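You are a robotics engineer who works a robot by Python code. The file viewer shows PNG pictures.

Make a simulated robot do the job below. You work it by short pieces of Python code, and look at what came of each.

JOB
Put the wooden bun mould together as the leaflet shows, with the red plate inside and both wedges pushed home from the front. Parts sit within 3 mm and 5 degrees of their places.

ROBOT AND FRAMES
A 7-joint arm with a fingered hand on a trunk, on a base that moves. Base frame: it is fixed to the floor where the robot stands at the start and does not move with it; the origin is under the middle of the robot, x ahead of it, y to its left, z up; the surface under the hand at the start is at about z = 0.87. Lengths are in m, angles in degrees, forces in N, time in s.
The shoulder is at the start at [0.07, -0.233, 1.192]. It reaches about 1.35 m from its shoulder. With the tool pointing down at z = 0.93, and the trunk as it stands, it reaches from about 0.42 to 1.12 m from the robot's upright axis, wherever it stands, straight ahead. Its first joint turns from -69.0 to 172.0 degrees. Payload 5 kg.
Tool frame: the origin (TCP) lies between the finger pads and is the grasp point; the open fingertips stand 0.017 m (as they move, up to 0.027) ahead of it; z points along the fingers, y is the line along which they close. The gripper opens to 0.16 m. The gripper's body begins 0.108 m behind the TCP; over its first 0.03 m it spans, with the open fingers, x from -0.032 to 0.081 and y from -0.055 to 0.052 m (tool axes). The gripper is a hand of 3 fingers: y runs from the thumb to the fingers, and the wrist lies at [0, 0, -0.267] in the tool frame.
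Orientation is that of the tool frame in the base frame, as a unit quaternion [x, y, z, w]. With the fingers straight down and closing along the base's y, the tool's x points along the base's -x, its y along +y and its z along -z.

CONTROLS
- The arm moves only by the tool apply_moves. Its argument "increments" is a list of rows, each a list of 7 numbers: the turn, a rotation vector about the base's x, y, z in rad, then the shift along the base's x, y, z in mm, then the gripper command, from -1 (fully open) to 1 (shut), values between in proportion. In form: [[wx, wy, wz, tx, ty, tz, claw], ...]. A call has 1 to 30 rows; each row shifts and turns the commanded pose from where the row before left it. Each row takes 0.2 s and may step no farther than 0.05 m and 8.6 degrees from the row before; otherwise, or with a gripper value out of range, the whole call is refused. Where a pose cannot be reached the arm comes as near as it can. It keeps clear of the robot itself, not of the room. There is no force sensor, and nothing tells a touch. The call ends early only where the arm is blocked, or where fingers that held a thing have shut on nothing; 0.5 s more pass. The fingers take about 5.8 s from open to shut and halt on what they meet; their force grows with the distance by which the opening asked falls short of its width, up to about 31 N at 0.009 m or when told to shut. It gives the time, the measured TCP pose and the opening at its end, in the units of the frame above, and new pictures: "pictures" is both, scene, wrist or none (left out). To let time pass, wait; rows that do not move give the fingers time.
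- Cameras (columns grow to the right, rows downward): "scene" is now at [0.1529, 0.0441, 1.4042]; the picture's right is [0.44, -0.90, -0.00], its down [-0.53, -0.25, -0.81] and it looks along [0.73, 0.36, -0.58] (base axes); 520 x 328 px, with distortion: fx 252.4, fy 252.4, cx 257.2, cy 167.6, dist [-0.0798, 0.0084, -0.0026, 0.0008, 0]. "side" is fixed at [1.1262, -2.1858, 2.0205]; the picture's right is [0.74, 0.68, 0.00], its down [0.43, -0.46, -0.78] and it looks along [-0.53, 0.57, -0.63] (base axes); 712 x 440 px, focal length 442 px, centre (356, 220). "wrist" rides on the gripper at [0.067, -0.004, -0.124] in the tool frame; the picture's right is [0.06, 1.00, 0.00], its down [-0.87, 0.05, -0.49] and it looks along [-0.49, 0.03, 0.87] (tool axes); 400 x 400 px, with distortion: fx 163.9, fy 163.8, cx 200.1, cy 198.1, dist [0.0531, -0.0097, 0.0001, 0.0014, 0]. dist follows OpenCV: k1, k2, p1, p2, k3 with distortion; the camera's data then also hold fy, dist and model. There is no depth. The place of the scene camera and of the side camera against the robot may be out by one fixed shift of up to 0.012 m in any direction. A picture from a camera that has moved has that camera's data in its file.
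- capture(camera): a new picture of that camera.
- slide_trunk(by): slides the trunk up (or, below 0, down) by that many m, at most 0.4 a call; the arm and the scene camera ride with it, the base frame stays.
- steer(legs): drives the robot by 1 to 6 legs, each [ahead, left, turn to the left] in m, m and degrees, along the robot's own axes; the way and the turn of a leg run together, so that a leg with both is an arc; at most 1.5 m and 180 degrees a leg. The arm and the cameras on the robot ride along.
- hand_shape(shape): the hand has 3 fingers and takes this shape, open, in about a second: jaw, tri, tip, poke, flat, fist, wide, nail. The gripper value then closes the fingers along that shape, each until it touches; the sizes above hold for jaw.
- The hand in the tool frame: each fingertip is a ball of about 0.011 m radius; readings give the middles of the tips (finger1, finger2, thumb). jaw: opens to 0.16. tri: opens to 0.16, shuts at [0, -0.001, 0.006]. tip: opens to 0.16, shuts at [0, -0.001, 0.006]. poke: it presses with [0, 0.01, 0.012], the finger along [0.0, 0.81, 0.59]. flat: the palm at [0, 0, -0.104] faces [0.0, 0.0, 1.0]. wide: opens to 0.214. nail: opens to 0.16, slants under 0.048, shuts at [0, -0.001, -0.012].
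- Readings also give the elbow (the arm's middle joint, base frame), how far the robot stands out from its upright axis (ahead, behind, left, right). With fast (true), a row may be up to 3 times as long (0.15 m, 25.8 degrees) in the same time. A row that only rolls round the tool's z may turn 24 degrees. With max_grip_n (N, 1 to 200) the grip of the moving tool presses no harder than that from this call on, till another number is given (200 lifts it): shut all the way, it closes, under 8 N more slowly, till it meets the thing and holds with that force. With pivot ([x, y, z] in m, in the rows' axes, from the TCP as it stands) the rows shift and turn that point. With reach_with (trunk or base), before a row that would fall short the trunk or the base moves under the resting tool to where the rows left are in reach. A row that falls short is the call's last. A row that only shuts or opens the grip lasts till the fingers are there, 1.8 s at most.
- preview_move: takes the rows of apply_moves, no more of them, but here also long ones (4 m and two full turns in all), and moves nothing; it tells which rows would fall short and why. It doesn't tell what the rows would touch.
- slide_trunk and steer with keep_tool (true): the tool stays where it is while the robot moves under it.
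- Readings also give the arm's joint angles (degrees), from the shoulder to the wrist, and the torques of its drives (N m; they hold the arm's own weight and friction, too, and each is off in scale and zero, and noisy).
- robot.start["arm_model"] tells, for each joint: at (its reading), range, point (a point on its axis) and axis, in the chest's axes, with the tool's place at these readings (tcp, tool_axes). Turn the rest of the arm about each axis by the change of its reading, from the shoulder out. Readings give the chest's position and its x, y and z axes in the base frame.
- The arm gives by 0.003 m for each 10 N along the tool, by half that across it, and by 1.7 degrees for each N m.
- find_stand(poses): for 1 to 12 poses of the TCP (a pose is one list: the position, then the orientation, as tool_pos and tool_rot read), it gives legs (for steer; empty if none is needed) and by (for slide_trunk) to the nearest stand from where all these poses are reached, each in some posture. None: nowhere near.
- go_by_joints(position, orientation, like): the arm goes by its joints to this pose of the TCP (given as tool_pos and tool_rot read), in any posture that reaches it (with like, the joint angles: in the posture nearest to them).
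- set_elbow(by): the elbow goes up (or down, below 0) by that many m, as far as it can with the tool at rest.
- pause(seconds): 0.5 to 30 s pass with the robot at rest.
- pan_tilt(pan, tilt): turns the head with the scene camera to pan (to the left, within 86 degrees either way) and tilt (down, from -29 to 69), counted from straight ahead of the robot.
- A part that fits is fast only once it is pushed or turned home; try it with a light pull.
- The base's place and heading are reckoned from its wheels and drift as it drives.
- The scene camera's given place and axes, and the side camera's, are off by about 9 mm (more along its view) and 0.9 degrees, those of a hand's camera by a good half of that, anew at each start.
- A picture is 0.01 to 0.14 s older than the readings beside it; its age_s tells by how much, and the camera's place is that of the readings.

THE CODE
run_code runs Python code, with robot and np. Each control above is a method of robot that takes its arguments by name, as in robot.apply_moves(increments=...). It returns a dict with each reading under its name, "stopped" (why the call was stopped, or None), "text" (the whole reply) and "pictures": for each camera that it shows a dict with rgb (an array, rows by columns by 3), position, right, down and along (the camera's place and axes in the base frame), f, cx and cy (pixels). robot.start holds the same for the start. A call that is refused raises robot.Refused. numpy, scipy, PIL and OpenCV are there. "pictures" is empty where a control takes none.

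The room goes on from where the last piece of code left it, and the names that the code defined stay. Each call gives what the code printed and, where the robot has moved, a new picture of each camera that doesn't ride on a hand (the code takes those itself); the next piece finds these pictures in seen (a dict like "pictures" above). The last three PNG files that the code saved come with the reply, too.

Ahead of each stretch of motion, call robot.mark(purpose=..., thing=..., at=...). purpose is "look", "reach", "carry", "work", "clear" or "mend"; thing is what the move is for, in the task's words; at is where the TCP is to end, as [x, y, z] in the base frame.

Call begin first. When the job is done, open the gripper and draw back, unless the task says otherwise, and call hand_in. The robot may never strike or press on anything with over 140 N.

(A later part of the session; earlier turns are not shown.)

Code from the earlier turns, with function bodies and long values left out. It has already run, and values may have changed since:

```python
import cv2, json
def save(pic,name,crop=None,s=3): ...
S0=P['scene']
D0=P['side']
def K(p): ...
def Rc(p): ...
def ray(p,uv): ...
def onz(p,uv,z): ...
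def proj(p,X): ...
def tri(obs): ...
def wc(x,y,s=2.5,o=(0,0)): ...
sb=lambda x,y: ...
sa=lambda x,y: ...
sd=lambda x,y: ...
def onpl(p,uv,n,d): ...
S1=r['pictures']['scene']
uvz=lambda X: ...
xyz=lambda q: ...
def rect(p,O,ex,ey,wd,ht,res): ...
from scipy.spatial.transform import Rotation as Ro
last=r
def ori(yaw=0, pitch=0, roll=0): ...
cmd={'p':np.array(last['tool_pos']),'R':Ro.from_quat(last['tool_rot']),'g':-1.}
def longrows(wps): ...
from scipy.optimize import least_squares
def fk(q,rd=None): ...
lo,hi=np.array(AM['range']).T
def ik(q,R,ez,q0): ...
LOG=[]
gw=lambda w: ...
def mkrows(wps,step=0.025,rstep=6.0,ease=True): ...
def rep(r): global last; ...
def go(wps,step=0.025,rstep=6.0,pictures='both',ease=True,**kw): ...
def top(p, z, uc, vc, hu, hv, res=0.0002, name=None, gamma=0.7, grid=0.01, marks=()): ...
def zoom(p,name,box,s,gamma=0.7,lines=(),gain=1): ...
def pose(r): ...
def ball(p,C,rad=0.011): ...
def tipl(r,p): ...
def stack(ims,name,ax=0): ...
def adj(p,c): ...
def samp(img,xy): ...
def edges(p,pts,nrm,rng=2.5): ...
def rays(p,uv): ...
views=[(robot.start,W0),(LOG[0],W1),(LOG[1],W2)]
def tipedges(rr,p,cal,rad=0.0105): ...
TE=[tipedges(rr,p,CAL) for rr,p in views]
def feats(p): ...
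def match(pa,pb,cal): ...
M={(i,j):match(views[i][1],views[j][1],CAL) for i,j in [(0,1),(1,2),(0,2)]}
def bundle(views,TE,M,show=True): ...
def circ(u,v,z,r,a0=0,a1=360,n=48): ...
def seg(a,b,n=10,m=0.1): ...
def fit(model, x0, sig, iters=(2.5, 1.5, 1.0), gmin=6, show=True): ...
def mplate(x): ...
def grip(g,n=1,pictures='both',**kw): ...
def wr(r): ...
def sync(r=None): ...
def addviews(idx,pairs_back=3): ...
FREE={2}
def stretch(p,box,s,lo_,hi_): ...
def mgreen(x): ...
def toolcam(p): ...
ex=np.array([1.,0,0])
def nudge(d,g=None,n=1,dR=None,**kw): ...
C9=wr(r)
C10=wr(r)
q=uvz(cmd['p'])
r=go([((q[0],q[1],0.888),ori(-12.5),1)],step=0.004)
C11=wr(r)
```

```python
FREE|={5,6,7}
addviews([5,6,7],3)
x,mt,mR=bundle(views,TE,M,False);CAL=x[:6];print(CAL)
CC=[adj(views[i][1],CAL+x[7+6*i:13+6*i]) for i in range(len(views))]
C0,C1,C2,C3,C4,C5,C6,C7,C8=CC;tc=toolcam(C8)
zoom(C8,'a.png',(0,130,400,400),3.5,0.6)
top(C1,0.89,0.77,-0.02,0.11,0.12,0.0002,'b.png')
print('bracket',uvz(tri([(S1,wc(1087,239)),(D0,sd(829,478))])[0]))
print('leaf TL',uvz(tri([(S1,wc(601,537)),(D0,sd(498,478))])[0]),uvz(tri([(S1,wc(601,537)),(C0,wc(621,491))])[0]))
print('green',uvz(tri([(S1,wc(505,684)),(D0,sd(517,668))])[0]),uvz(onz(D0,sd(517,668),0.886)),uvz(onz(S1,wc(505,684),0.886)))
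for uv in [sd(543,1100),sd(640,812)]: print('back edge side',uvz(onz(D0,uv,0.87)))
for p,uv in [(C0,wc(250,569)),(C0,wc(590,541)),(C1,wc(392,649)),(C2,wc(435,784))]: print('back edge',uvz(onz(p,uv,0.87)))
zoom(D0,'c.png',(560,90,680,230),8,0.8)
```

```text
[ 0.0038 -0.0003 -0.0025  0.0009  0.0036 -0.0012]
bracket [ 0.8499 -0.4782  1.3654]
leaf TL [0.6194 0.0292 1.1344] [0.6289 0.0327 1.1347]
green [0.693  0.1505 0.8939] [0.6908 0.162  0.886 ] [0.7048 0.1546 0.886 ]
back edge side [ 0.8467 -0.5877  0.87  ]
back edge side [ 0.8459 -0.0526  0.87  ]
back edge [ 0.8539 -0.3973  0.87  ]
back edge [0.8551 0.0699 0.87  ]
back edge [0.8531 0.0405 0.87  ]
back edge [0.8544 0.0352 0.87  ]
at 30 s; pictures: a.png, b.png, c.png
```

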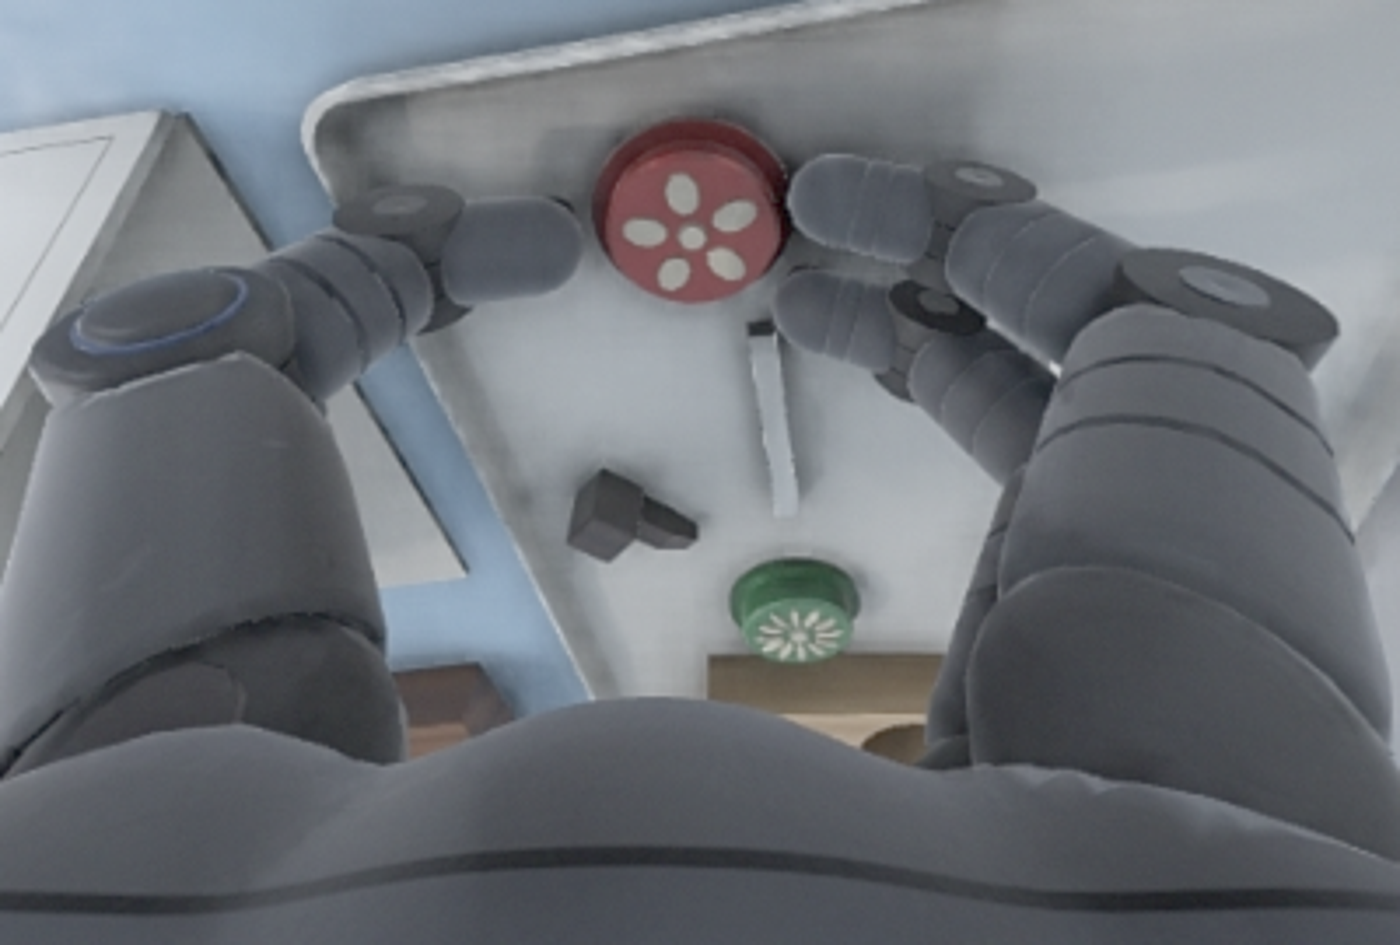

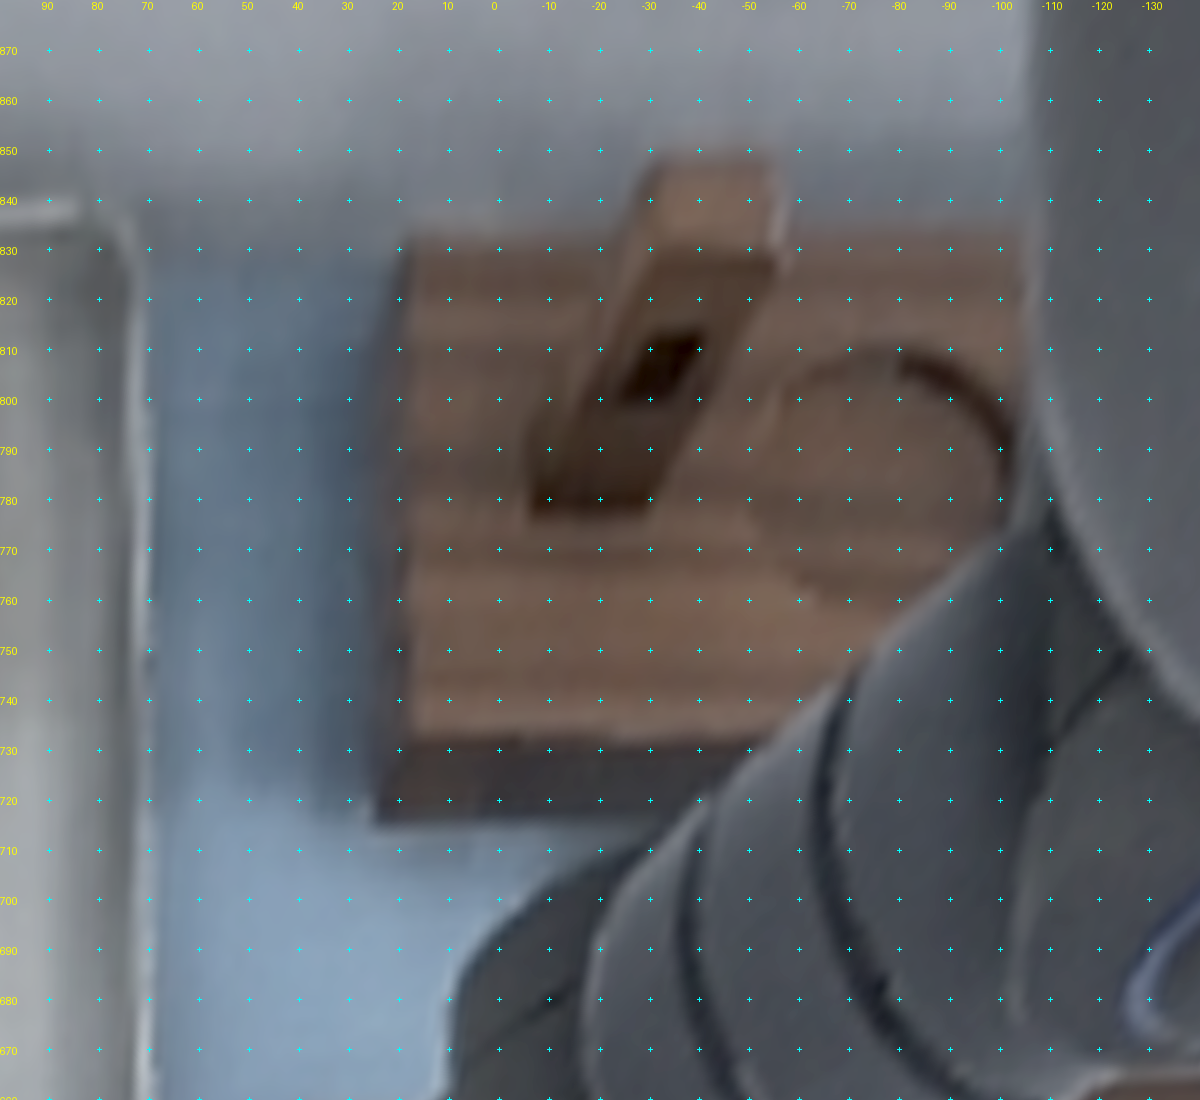

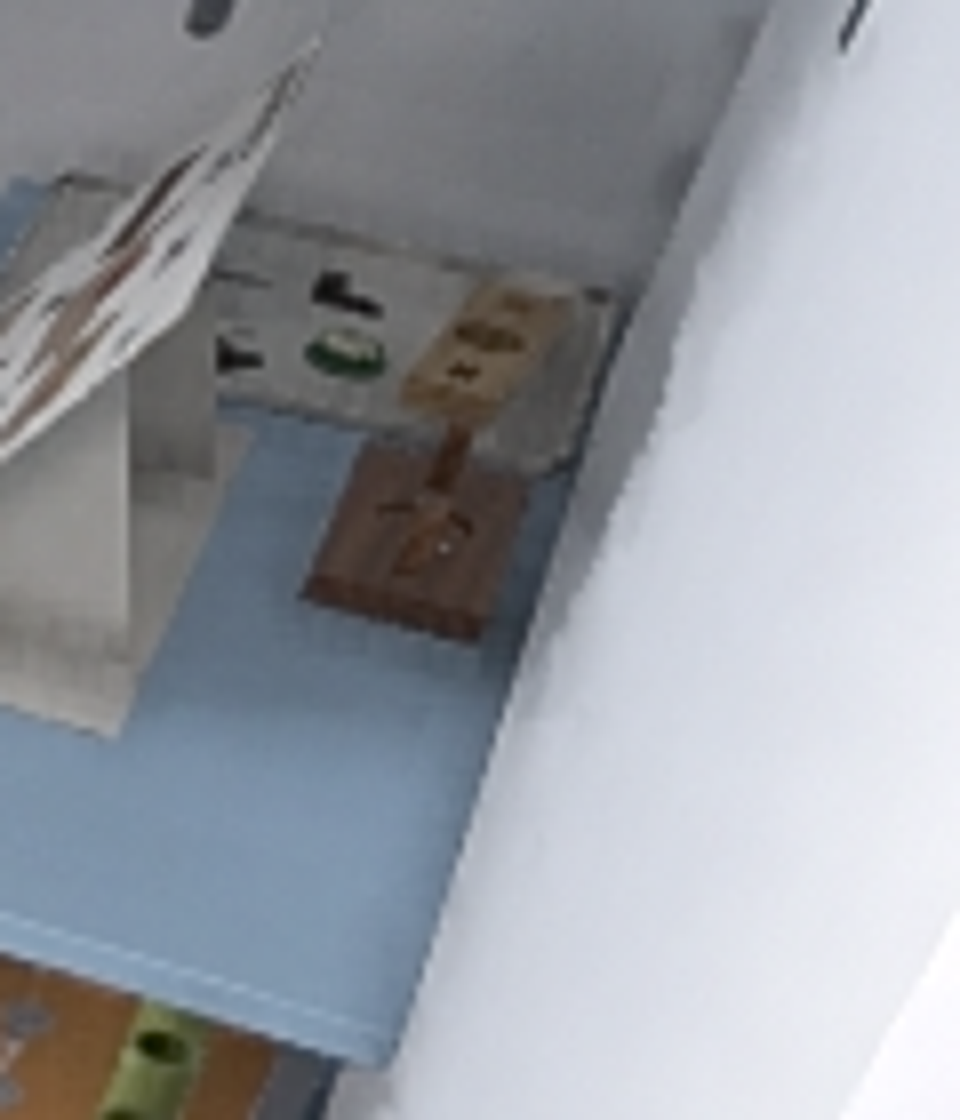

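```python
w35=lambda x,y: wc(x,y,3.5,(0,130))
for xx in [0.012,0.014,0.016]:
    print(xx,'thumb PIP',onpl(tc,w35(175,325),ex,xx),'outer',onpl(tc,w35(30,355),ex,xx),'inner',onpl(tc,w35(293,305),ex,xx),'DIP',onpl(tc,w35(400,207),ex,xx),onpl(tc,w35(332,218),ex,xx))
for xx in [0.026,0.027,0.028]:
    print(xx,'f PIP',onpl(tc,w35(1222,288),ex,xx),'outer',onpl(tc,w35(1338,328),ex,xx),'DIP',onpl(tc,w35(980,177),ex,xx),onpl(tc,w35(1037,188),ex,xx))
def handpts():
    out=[]
    def caps(a,b,ra,rb):
        for t in np.linspace(0,1,10): out.append([*(np.array(a)*(1-t)+np.array(b)*t),ra*(1-t)+rb*t])
    for s in (-.015,.015):
        caps((s,.033,-.012),(s,.0585,-.0165),.011,.0115);caps((s,.0585,-.0165),(s,.074,-.05),.0115,.012);caps((s,.074,-.05),(s,.04,-.10),.012,.013)
    caps((0,-.0355,-.0135),(0,-.059,-.02),.0115,.013);caps((0,-.059,-.02),(0,-.077,-.052),.013,.016);caps((0,-.077,-.052),(0,-.04,-.10),.016,.016)
    return np.array(out)
HP=handpts()
def boxd(Pts,c,h):
    d=np.abs(Pts-c)-h;return np.linalg.norm(np.maximum(d,0),axis=1)+np.minimum(d.max(1),0)
def clear(q,R):
    Pts=np.array(q)+uvz(R.apply(HP[:,:3]));rr=HP[:,3]
    return dict(wall=round(1000*(0.861-(Pts[:,0]+rr).max()),1),L=round(1000*(boxd(Pts,[.783,-.018,.913],[.008,.011,.023])-rr).min(),1),R=round(1000*(boxd(Pts,[.783,-.138,.913],[.008,.011,.023])-rr).min(),1),base=round(1000*(boxd(Pts,[.783,-.078,.88],[.05,.095,.01])-rr).min(),1))
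for y in [-45,35,40,43,46,50,55,72]: print(y,clear((.783,-.078,.891),ori(y)))
```

```text
0.012 thumb PIP [ 0.012  -0.0718 -0.0606] outer [ 0.012  -0.0837 -0.0676] inner [ 0.012  -0.0595 -0.055 ] DIP [ 0.012  -0.059  -0.0212] [ 0.012  -0.0688 -0.0274]
0.014 thumb PIP [ 0.014  -0.0692 -0.063 ] outer [ 0.014  -0.0807 -0.0697] inner [ 0.014  -0.0575 -0.0576] DIP [ 0.014  -0.0569 -0.025 ] [ 0.014  -0.0664 -0.031 ]
0.016 thumb PIP [ 0.016  -0.0667 -0.0654] outer [ 0.016  -0.0778 -0.0719] inner [ 0.016  -0.0554 -0.0602] DIP [ 0.016  -0.0549 -0.0288] [ 0.016  -0.064  -0.0345]
0.026 f PIP [ 0.026   0.0747 -0.0582] outer [ 0.026   0.0826 -0.0664] DIP [ 0.026  0.057 -0.021] [ 0.026   0.0661 -0.0251]
0.027 f PIP [ 0.027   0.0729 -0.0599] outer [ 0.027   0.0806 -0.0679] DIP [ 0.027   0.0556 -0.0236] [ 0.027   0.0645 -0.0276]
0.028 f PIP [ 0.028   0.0711 -0.0615] outer [ 0.028   0.0786 -0.0693] DIP [ 0.028   0.0542 -0.0261] [ 0.028   0.0629 -0.03  ]
-45 {'wall': np.float64(3.1), 'L': np.float64(2.9), 'R': np.float64(17.1), 'base': np.float64(2.0)}
35 {'wall': np.float64(17.8), 'L': np.float64(-4.7), 'R': np.float64(9.4), 'base': np.float64(2.0)}
40 {'wall': np.float64(12.5), 'L': np.float64(-0.7), 'R': np.float64(13.4), 'base': np.float64(2.0)}
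43 {'wall': np.float64(9.5), 'L': np.float64(1.4), 'R': np.float64(15.6), 'base': np.float64(2.0)}
46 {'wall': np.float64(6.6), 'L': np.float64(3.6), 'R': np.float64(17.9), 'base': np.float64(2.0)}
50 {'wall': np.float64(3.0), 'L': np.float64(6.3), 'R': np.float64(20.7), 'base': np.float64(2.0)}
55 {'wall': np.float64(-1.1), 'L': np.float64(9.5), 'R': np.float64(24.1), 'base': np.float64(2.0)}
72 {'wall': np.float64(-11.2), 'L': np.float64(19.9), 'R': np.float64(34.4), 'base': np.float64(2.0)}
at 30 s; pictures: none, as the robot has not moved
```

```python
def handpts():
    out=[]
    def caps(a,b,ra,rb):
        for t in np.linspace(0,1,10): out.append([*(np.array(a)*(1-t)+np.array(b)*t),ra*(1-t)+rb*t])
    for s in (-.015,.015):
        caps((s,.033,-.012),(s,.056,-.022),.011,.0115);caps((s,.056,-.022),(s,.072,-.06),.0115,.012);caps((s,.072,-.06),(s,.04,-.11),.012,.013)
    caps((0,-.0355,-.0135),(0,-.058,-.023),.0115,.013);caps((0,-.058,-.023),(0,-.068,-.064),.013,.015);caps((0,-.068,-.064),(0,-.04,-.11),.016,.016)
    return np.array(out)
HP=handpts()
def simarm(q0,rows,p0,R_0):
    q=np.array(q0,float);out=[];pts,Rm=fk(q);p=pts[-1].copy();R=Ro.from_matrix(Rm)
    for row in rows:
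        p=p+np.array(row[3:6])/1000;R=Ro.from_rotvec(row[:3])*R
        for it in range(4):
            pts,Rm=fk(q);e=np.r_[p-pts[-1],(R*Ro.from_matrix(Rm).inv()).as_rotvec()];J=[]
            for i in range(7):
                qq=q.copy();qq[i]+=0.01;p2,R2=fk(qq);J.append(np.r_[p2[-1]-pts[-1],Ro.from_matrix(R2@Rm.T).as_rotvec()]/0.01)
            q=np.clip(q+np.linalg.pinv(np.array(J).T)@e,lo,hi)
        out.append(q.copy())
    return out
def armclear(q,rd=None):
    pts=uvz(fk(q,rd)[0]);S=np.r_[seg(pts[2],pts[3],20,0),seg(pts[3],pts[4],40,0),seg(pts[4],pts[6],10,0)]
    a=(boxd(S,[.75,-.12,1.68],[.115,.48,.215])-0.055).min()
    b=(boxd(S,[.63,-.175,1.12],[.003,.21,.015])-0.055).min()
    return round(float(a),3),round(float(b),3)
keep=dict(cmd)
cmd.update(p=np.array(robot.start['tool_pos']),R=Ro.from_quat(robot.start['tool_rot']))
rows=mkrows([((0.555,0.07,1.175),ori(-3),0),((0.526,0.14,1.07),ori(),0)],0.03)[0]
print('pinv',simarm(robot.start['joint angles'],rows,0,0)[-1],LOG[0]['joint angles'])
cmd.update(p=xyz((0.526,0.14,1.07)),R=ori())
rows=mkrows([((0.524,0.143,0.945),ori(-12.5),0)],0.03)[0]
print('pinv',simarm(LOG[0]['joint angles'],rows,0,0)[-1],LOG[1]['joint angles'])
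cmd.update(keep)
wps=[((0.545,0.155,0.945),ori(-10),1),((0.71,0.15,0.955),ori(20),1),((0.762,0.07,0.955),ori(40),1),((0.77,-0.078,0.955),ori(55),1)]
rows=mkrows(wps,0.02)[0];print(len(rows))
for q in simarm(last['joint angles'],rows,0,0)[::3]: print(np.round(q),uvz(fk(q)[0][3]),armclear(q))
q0=ik(uvz(cmd['p']),cmd['R'],1.36,last['joint angles'])
for q in simarm(q0,rows,0,0)[::3]: print(np.round(q),uvz(fk(q)[0][3]),armclear(q))
def petals(p,zpl,box,thr=None):
    im=p['rgb'][box[1]:box[3],box[0]:box[2]].astype(float);im=cv2.resize(im,None,fx=6,fy=6,interpolation=cv2.INTER_CUBIC)
    red=(im[...,0]-im[...,1])/(im[...,0]+im[...,1]+1)>0.14
    n,lab,st,cen=cv2.connectedComponentsWithStats((~red).astype(np.uint8))
    pts=[onz(p,wc(*cen[i],6,box[:2]),zpl) for i in range(1,n) if 200<st[i,4]<6000 and st[i,0]>0 and st[i,1]>0 and st[i,0]+st[i,2]<im.shape[1] and st[i,1]+st[i,3]<im.shape[0]]
    return np.array(pts)
pt=petals(toolcam(C11),-0.0135,(170,175,225,225));c=pt.mean(0);print(pt,c)
d=(pt-c);d=d[np.linalg.norm(d,axis=1)>0.005];a=np.arctan2(d[:,1],-d[:,0]);print('petal angle at yaw 0, from -v',np.degrees(np.angle(np.exp(5j*(a+np.pi/2)).mean())/5))
```

```text
pinv [123.396    0.4173 -91.9103 112.0515 -75.0481  29.786  105.5958] [132.7, -0.2, -101.3, 113.4, -60.9, 33.9, 109.1]
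pinv [ 123.4963   -3.8047 -106.1469  115.8103  -58.9917   21.9103  124.2337] [123.4, -3.6, -106.0, 115.9, -59.2, 22.1, 124.1]
26
[ 120.   -6. -109.  115.  -58.   18.  124.] [ 0.5287 -0.2296  1.4571] (0.052, 0.105)
[ 123.   -5. -107.  112.  -59.   23.  119.] [ 0.5124 -0.2357  1.4857] (0.068, 0.097)
[ 124.   -5. -110.  107.  -58.   26.  103.] [ 0.5091 -0.2312  1.4909] (0.062, 0.076)
[ 124.   -7. -115.   98.  -56.   29.   86.] [ 0.5088 -0.217   1.4908] (0.042, 0.074)
[ 125.   -8. -119.   92.  -54.   33.   70.] [ 0.5083 -0.2009  1.4898] (0.027, 0.09)
[ 126.   -6. -125.   90.  -51.   35.   55.] [ 0.5042 -0.2227  1.4984] (0.016, 0.083)
[ 127.   -3. -128.   93.  -48.   35.   44.] [ 0.4958 -0.2577  1.5108] (0.011, 0.077)
[ 128.    1. -132.   96.  -46.   34.   36.] [ 0.4853 -0.2945  1.5215] (0.009, 0.08)
[ 130.    4. -135.   98.  -44.   34.   28.] [ 0.4732 -0.3278  1.5306] (0.009, 0.082)
[109.  -3. -99. 114. -73.  13. 120.] [ 0.5669 -0.2631  1.3661] (0.065, 0.1)
[112.  -2. -97. 111. -75.  18. 115.] [ 0.5557 -0.2656  1.3973] (0.049, 0.092)
[113.  -2. -99. 105. -74.  20.  98.] [ 0.5525 -0.2644  1.4054] (0.047, 0.071)
[ 114.   -3. -103.   96.  -73.   22.   79.] [ 0.5507 -0.2537  1.4107] (0.045, 0.071)
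[ 115.   -5. -107.   89.  -71.   25.   63.] [ 0.5491 -0.2401  1.4148] (0.039, 0.089)
[ 116.   -2. -111.   87.  -69.   27.   46.] [ 0.5442 -0.2683  1.4241] (0.031, 0.085)
[ 117.    2. -114.   90.  -67.   27.   35.] [ 0.5353 -0.3106  1.4341] (0.027, 0.081)
[ 118.    7. -116.   93.  -66.   27.   26.] [ 0.5232 -0.3544  1.4422] (0.026, 0.084)
[ 119.   11. -119.   95.  -65.   27.   19.] [ 0.5086 -0.3942  1.4488] (0.027, 0.086)
[[ 0.0105 -0.0024 -0.0135]
 [ 0.0053  0.0105 -0.0135]
 [-0.0001 -0.0113 -0.0135]
 [-0.0009  0.0005 -0.0135]
 [-0.0084  0.0094 -0.0135]
 [-0.0118 -0.0039 -0.0135]] [-0.0009  0.0004 -0.0135]
petal angle at yaw 0, from -v -3.9697474823138887
at 30 s; pictures: none, as the robot has not moved
```

```python
def ik5(q,R,j5,rd):
    def f(x):
        pts,Rm=fk(x,rd);return np.r_[(pts[-1]-xyz(q))*100,(Ro.from_matrix(Rm)*R.inv()).as_rotvec()*30,(x[4]-j5)*.05]
    s=least_squares(f,np.clip(last['joint angles'],lo+.1,hi-.1),bounds=(lo,hi));return s.x
for dz in [0.1,0,-0.1,-0.2]:
    rd=dict(last);rd['chest position']=np.array(last['chest position'])+[0,0,dz]
    for j5 in [-58,-72]:
        o=[]
        for q in [(0.76,0.15,0.97),(0.775,-0.078,0.97),(0.73,-0.138,0.96),(0.62,0.1,0.96)]:
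            x_=ik5(q,ori(20),j5,rd);o.append(armclear(x_,rd)[0])
        print(dz,j5,o,np.round(x_),uvz(fk(x_,rd)[0][3]))
```

```text
0.1 -58 [-0.019, -0.021, 0.002, 0.02] [ 116.   -1. -115.  107.  -58.   17.   79.] [ 0.5454 -0.2752  1.5205]
0.1 -72 [0.002, 0.009, 0.031, 0.014] [ 106.    2. -105.  106.  -72.   12.   75.] [ 0.5709 -0.3089  1.4397]
0 -58 [0.015, 0.01, 0.031, 0.055] [ 124.    0. -113.  108.  -58.   26.   79.] [ 0.5036 -0.2823  1.4967]
0 -72 [0.03, 0.031, 0.051, 0.049] [ 115.    3. -102.  106.  -72.   21.   75.] [ 0.54   -0.312   1.4237]
-0.1 -58 [0.053, 0.044, 0.063, 0.095] [ 133.    1. -111.  106.  -58.   36.   78.] [ 0.4523 -0.285   1.4639]
-0.1 -72 [0.061, 0.057, 0.074, 0.092] [ 124.    3. -101.  105.  -72.   31.   73.] [ 0.4969 -0.3114  1.4015]
-0.2 -58 [0.091, 0.078, 0.093, 0.131] [ 141.    2. -112.  102.  -58.   46.   75.] [ 0.3938 -0.2787  1.4217]
-0.2 -72 [0.093, 0.084, 0.097, 0.127] [ 133.    3. -102.  100.  -72.   41.   70.] [ 0.4421 -0.3025  1.3726]
at 30 s; pictures: none, as the robot has not moved
```

```python
r=go([((0.525,0.15,0.907),ori(-12.5),1)],step=0.008,pictures='none')
r=robot.slide_trunk(by=-0.15,keep_tool=True);rep(r);sync()
p=robot.capture(camera='wrist')['pictures']['wrist']
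zoom(adj(p,CAL),'a.png',(110,130,290,260),5,0.6)
pt=petals(toolcam(p),-0.0135,(170,175,225,225));print(pt.mean(0))
```

```text
stopped None t 31.5 uvz [0.5243 0.1511 0.9065] cmd [0.525 0.15  0.907] rot err [-0.0218 -0.1125 -0.1077] w 0.0409
 tips [[0.0152, 0.0307, -0.0121], [-0.0149, 0.0307, -0.0123], [-0.0011, -0.0334, -0.0133]] elbow [ 0.5233 -0.2329  1.4621] q [120.1, -5.3, -107.8, 115.0, -58.9, 18.6, 123.9] tau [35.41, 7.69, 16.81, -7.68, -0.06, -0.07, -0.15] chest [0.0055, -0.0002, 1.1913] [0.0006, -0.0001, 0.3]
stopped None t 34.4 uvz [0.5259 0.1496 0.907 ] cmd [0.525 0.15  0.907] rot err [-0.0218 -0.1125 -0.1077] w 0.0406
 tips [[0.0152, 0.0307, -0.0121], [-0.0149, 0.0307, -0.0123], [0.0, -0.0334, -0.0123]] elbow [ 0.4655 -0.268   1.3974] q [130.2, -1.1, -100.2, 112.8, -63.0, 32.4, 121.3] tau [32.6, 7.96, 16.11, -12.3, 0.18, -0.12, -0.31] chest [0.004, -0.0009, 1.0411] [0.0006, -0.0001, 0.3]
[-0.0004 -0.0003 -0.0135]
at 34 s; pictures: scene, side, a.png
```

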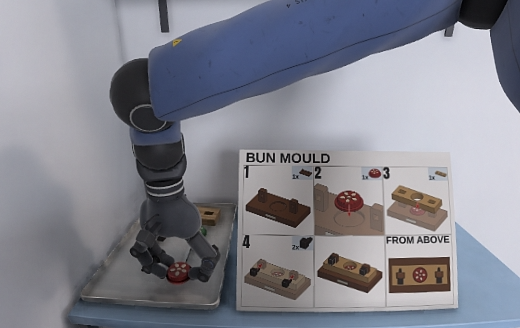

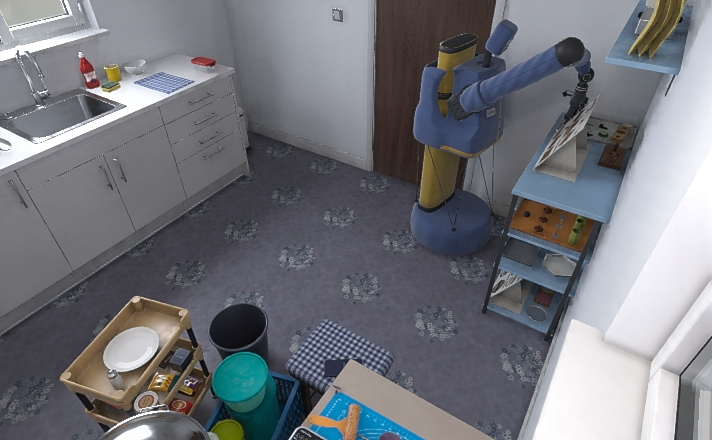

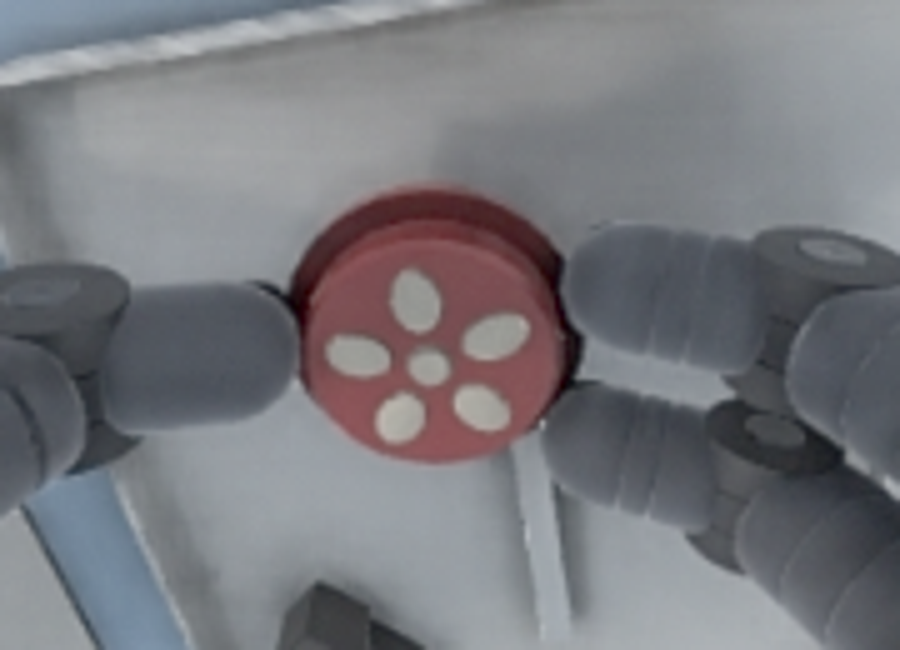

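```python
stretch(seen['scene'],(140,240,225,300),14,0,140).save('a.png')
stack([stretch(q,(160,160,240,230),6,0,120) for q in (C10,C11,p)],'b.png',1)
for q in (C10,C11,p): print(petals(toolcam(q),-0.0135,(170,175,225,225)).mean(0)*1000)
rows=mkrows(wps,0.02)[0];print(len(rows))
for q in simarm(last['joint angles'],rows,0,0)[::4]: print(np.round(q),uvz(fk(q)[0][3]),armclear(q))
print(robot.preview_move(increments=rows)['text'])
```

```text
[ -1.2412   0.5759 -13.5   ]
[ -0.8889   0.4464 -13.5   ]
[ -0.3885  -0.2834 -13.5   ]
25
[ 131.   -1. -100.  112.  -63.   33.  120.] [ 0.4615 -0.2625  1.4032] (0.129, 0.104)
[ 133.   -2. -103.  105.  -63.   38.  104.] [ 0.4466 -0.2529  1.4207] (0.132, 0.083)
[ 134.   -5. -111.   94.  -61.   42.   81.] [ 0.4472 -0.2238  1.42  ] (0.101, 0.074)
[ 135.   -7. -118.   86.  -58.   46.   60.] [ 0.4471 -0.2025  1.4186] (0.083, 0.088)
[ 136.   -3. -125.   88.  -53.   47.   42.] [ 0.4369 -0.2414  1.4314] (0.073, 0.073)
[ 138.    1. -129.   92.  -51.   47.   31.] [ 0.4213 -0.2887  1.444 ] (0.069, 0.075)
[ 140.    5. -133.   94.  -49.   46.   23.] [ 0.4061 -0.3238  1.4527] (0.068, 0.076)
every row is in reach
fingertips at the last pose, as now bent (base frame): [[0.737, 0.05, 0.966], [0.75, 0.077, 0.966], [0.801, 0.036, 0.966]]
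at 34 s; pictures: scene, side, a.png, b.png
```

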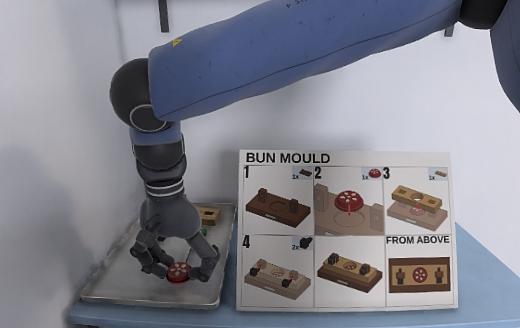

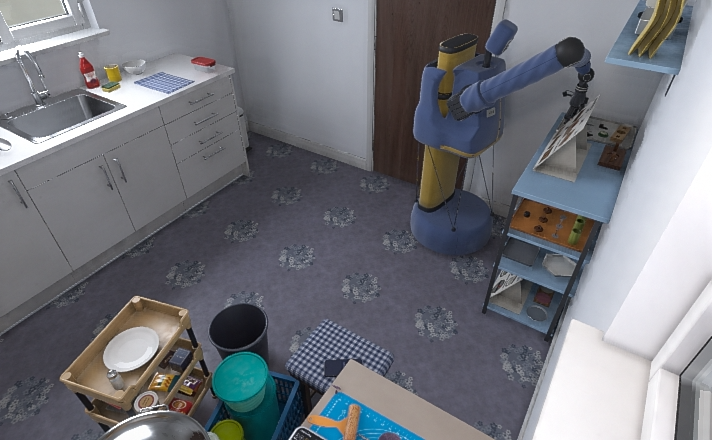

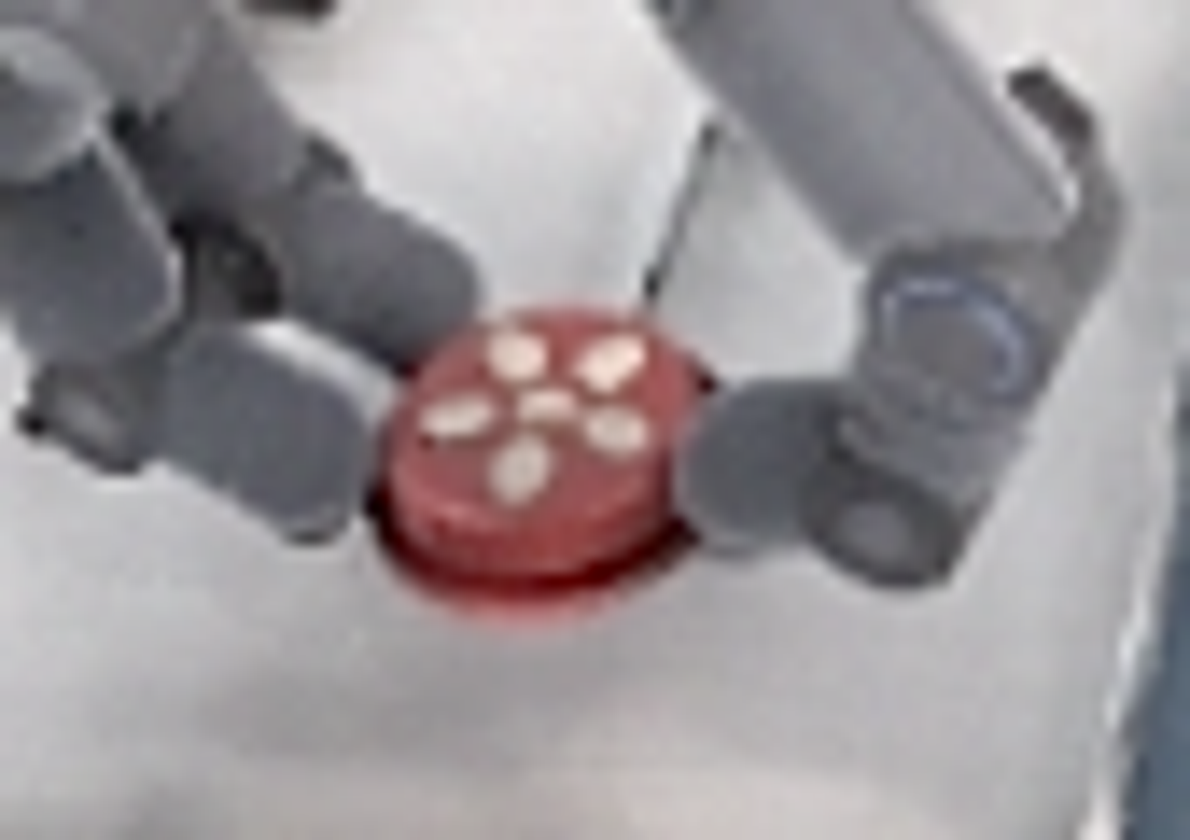

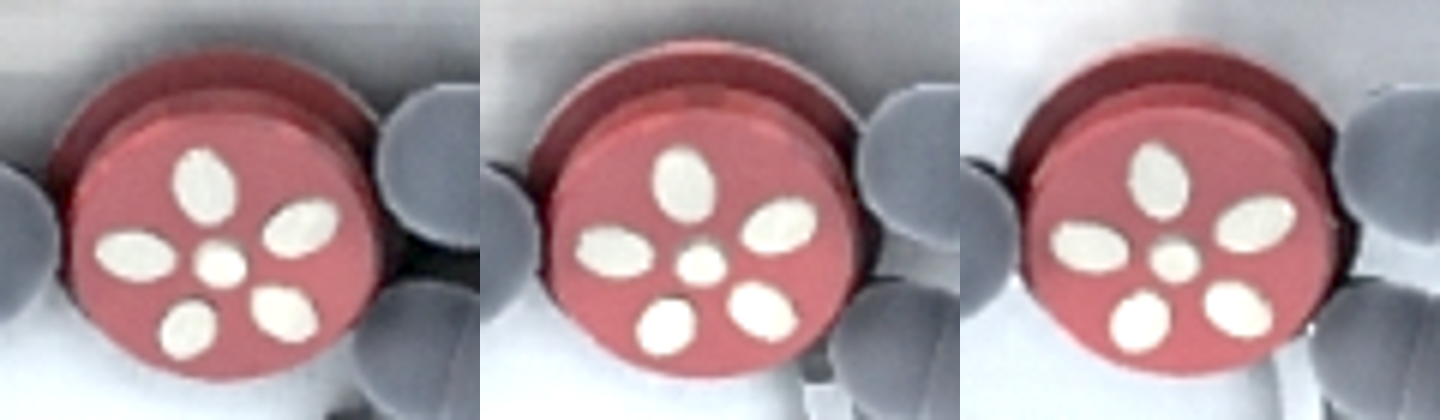

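```python
r=go([((0.56,0.153,0.917),ori(-8),1),((0.65,0.155,0.925),ori(6),1)],step=0.018)
p=wr(r);print(petals(toolcam(p),-0.0135,(170,175,225,225)).mean(0)*1000)
zoom(p,'a.png',(0,0,400,400),3,0.7)
```

```text
stopped None t 36.7 uvz [0.6495 0.1565 0.9242] cmd [0.65  0.155 0.925] rot err [-0.1213 -0.2256  0.2284] w 0.0406
 tips [[0.0152, 0.0307, -0.0121], [-0.0149, 0.0307, -0.0123], [0.0, -0.0334, -0.0123]] elbow [ 0.4597 -0.2304  1.4049] q [132.1, -4.8, -109.6, 97.0, -61.1, 38.4, 88.9] tau [36.08, 10.25, 15.37, -13.58, -0.05, -0.11, -0.25] chest [0.0043, -0.0006, 1.0407] [0.0006, -0.0001, 0.3]
 log 12
[ -0.363   -0.3173 -13.5   ]
at 37 s; pictures: scene, side, a.png
```

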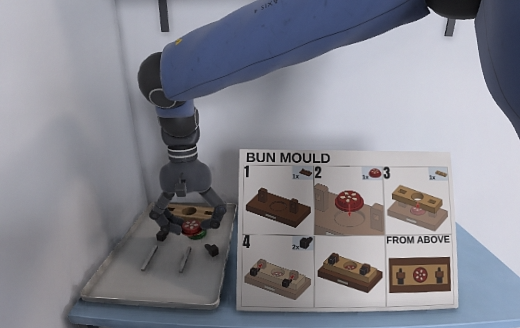

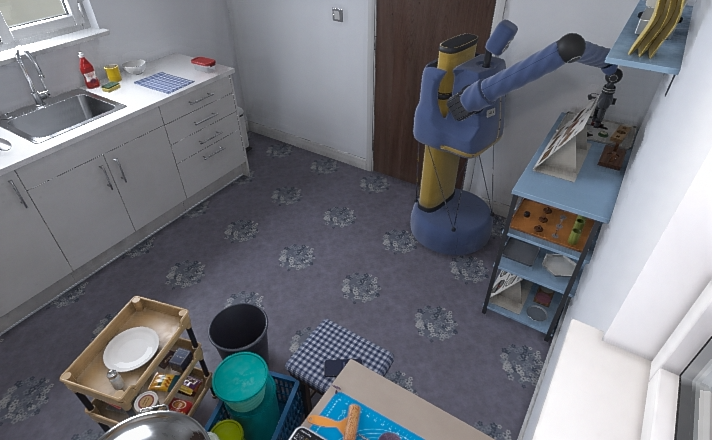

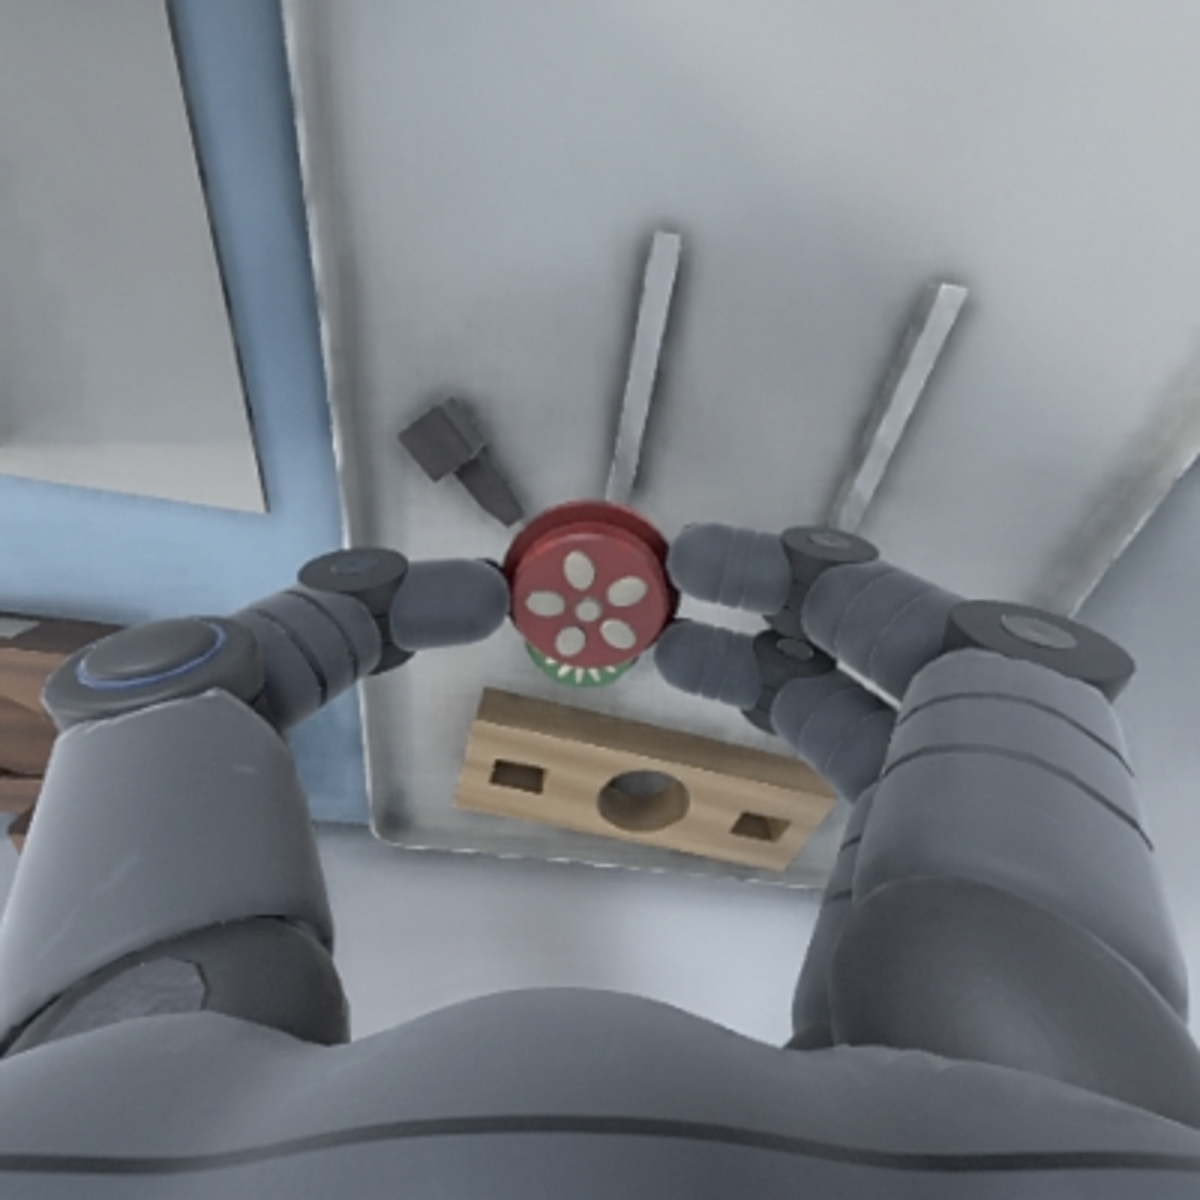

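```python
r=go([((0.725,0.125,0.948),ori(25),1),((0.755,0.05,0.955),ori(45),1),((0.762,-0.015,0.955),ori(60),1)],step=0.018)
p=wr(r);print(petals(toolcam(p),-0.0135,(170,175,225,225)).mean(0)*1000,armclear(r['joint angles']))
zoom(p,'a.png',(0,0,400,400),3,0.7)
top(p,0.89,0.783,-0.078,0.09,0.12,0.0002,'b.png')
```

```text
stopped None t 40.2 uvz [ 0.76   -0.0119  0.9552] cmd [ 0.762 -0.015  0.955] rot err [ 0.1036  0.049  -0.0169] w 0.0406
 tips [[0.0152, 0.0307, -0.0121], [-0.0149, 0.0307, -0.0123], [0.0, -0.0334, -0.0123]] elbow [ 0.4123 -0.285   1.4501] q [139.3, 0.9, -130.3, 92.8, -48.4, 47.2, 22.4] tau [37.9, 8.21, 13.09, -16.95, -0.34, 0.22, -0.03] chest [0.0052, -0.001, 1.0418] [0.0006, -0.0001, 0.3]
 log 13
[ -0.2682  -0.2809 -13.5   ] (0.069, 0.07)
at 40 s; pictures: scene, side, a.png, b.png
```

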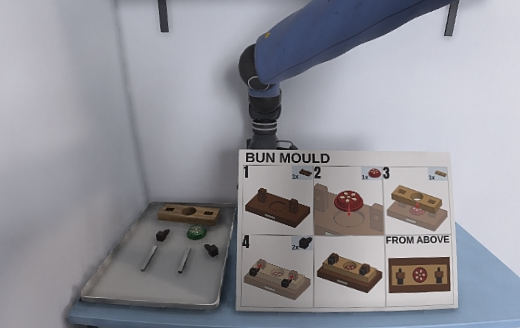

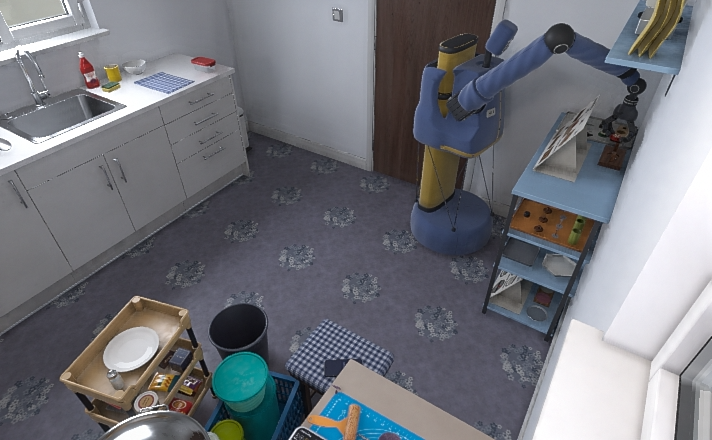

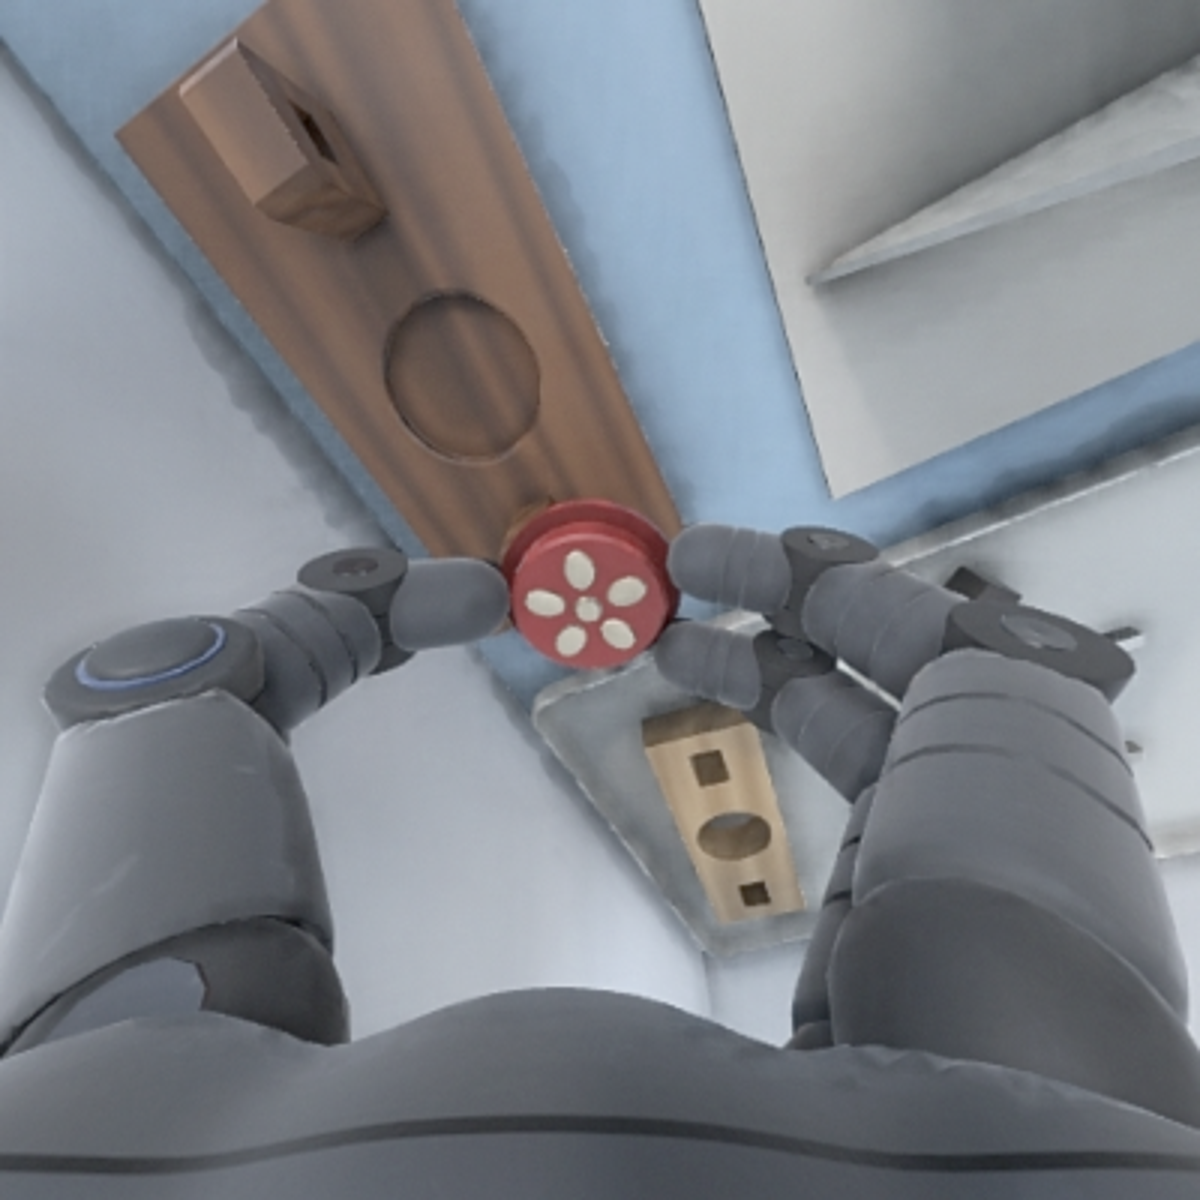

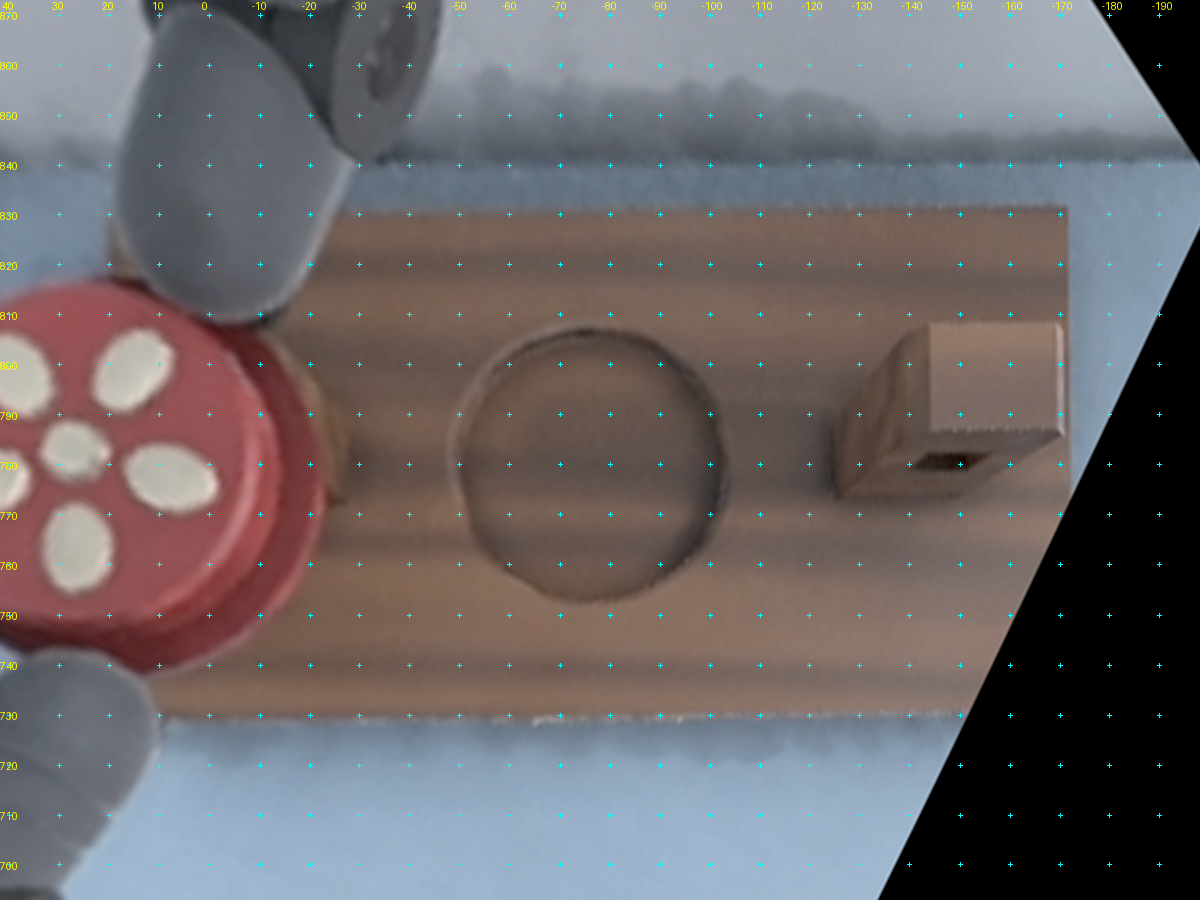

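```python
C12=wr(LOG[12]);C13=wr(LOG[13])
def place(L,u,v,z,yaw):
    c,s=np.cos(np.radians(yaw)),np.sin(np.radians(yaw));return np.array(L)@np.array([[c,s,0],[-s,c,0],[0,0,1]])+[u,v,z]
def mbase(x):
    u,v,z,yaw,a,b=x
    o=[(C13,seg((a,.04,0),(a,-b,0),20)),(C13,seg((-a,.07,0),(-a,.025,0),10)),(C13,seg((-a,-.025,0),(-a,-.07,0),10)),(C13,seg((a,-b,0),(.028,-b,0),8)),
       (C1,seg((-a,b,0),(a,b,0),14)),(C1,seg((-a,b,0),(-a,.03,0),10)),(C1,seg((a,b,0),(a,.06,0),6)),(C2,seg((-a,b,0),(a,b,0),14)),(C2,seg((-a,b,0),(-a,.03,0),10))]
    return [(p,place(L,u,v,z,yaw)) for p,L in o]
xb=fit(mbase,[0.781,-0.077,0.89,0.3,0.05,0.095],[.01,.01,.01,3,.01,.01],gmin=3)
def mrec(x): return [(C13,circ(x[0],x[1],xb[2],x[2],130,230,20)),(C13,circ(x[0],x[1],xb[2],x[2],230,330,20))]
# wall corner
def vline(obs):
    A=np.zeros((2,2));b=np.zeros(2)
    for p,uv in obs:
        r_=uvz(ray(p,uv))[:2];r_/=np.linalg.norm(r_);M_=np.eye(2)-np.outer(r_,r_);A+=M_;b+=M_@uvz(p['position'])[:2]
    return np.linalg.solve(A,b)
print('corner',vline([(C13,wc(709,990,3)),(C1,wc(685,680))]),vline([(C13,wc(709,990,3)),(C0,wc(960,622))]),vline([(C13,wc(709,990,3)),(S0,(220,100))]))
print('shelf back edge',uvz(onz(C13,wc(60,118,3),0.87)),uvz(onz(C13,wc(500,683,3),0.87)))
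print('stand corner',uvz(tri([(C1,wc(372,514)),(C2,wc(373,642)),(C12,wc(269,514,3)),(C13,wc(834,499,3))])[0]),tri([(C1,wc(372,514)),(C2,wc(373,642)),(C12,wc(269,514,3)),(C13,wc(834,499,3))])[1])
print('rib foot',uvz(onz(C13,wc(812,281,3),0.872)))
zoom(C13,'a.png',(30,0,200,170),7,0.7)
stretch(C13,(160,220,290,345),8,60,200).save('b.png')
def mhand(x,p=None):
    cx,cy,cz,rx,ry,r1=x
    Rr=Ro.from_rotvec(np.radians([rx,ry,0]))
    f=lambda L: uvz(Rr.apply(L)+[cx,cy,cz])
    return [(TCp,f(circ(0,0,0,.025,-60,40,24))),(TCp,f(circ(0,0,-.012,r1,125,235,24)))]
TCp=toolcam(C13)
xh=fit(mhand,[0,0,0,0,0,.0208],[.003,.003,.001,5,5,.0005])
pt=petals(TCp,-0.0135,(170,175,225,225));c=pt.mean(0)
d=(pt-c);d=d[np.linalg.norm(d,axis=1)>0.005];a=np.arctan2(d[:,1],-d[:,0]);print('petal angle at yaw 0, from -v',np.degrees(np.angle(np.exp(5j*(a+np.pi/2)).mean())/5))
zoom(TCp,'c.png',(160,160,235,230),13,0.6,[(L,(255,255,0)) for _,L in mhand(xh)])
TCp=toolcam(C10);_=fit(mhand,[0,0,0,0,0,.0208],[.003,.003,.001,5,5,.0005]);TCp=toolcam(C13)
```

```text
fit [ 0.7795 -0.0753  0.8935  0.4514  0.0497  0.0948] 
 sd [0.0001 0.0002 0.0003 0.1046 0.0001 0.0001] rms px 0.22750021865093784 [20, 10, 10, 8, 12, 10, 6, 14, 10]
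corner [0.8548 0.3732] [0.8534 0.3682] [0.8458 0.3419]
shelf back edge [ 0.8538 -0.1909  0.87  ] [0.8532 0.0582 0.87  ]
stand corner [0.6675 0.0349 0.8727] [array([ 0. , -0.1]), array([-0.3,  0.1]), array([-0.3, -0.7]), array([-0.6,  0.8])]
rib foot [ 0.6556 -0.0487  0.872 ]
fit [ 0.001   0.0003 -0.0026 -4.9733  3.4218  0.0208] 
 sd [0.0005 0.0001 0.0012 1.7194 1.5126 0.0004] rms px 0.32601535002963966 [20, 24]
petal angle at yaw 0, from -v -4.611253592383928
fit [ 0.0001  0.0006 -0.002  -0.3757  2.9089  0.0211] 
 sd [0.0005 0.0001 0.0012 1.3401 1.5058 0.0005] rms px 0.1741926278219857 [23, 24]
at 40 s; pictures: a.png, b.png, c.png
```

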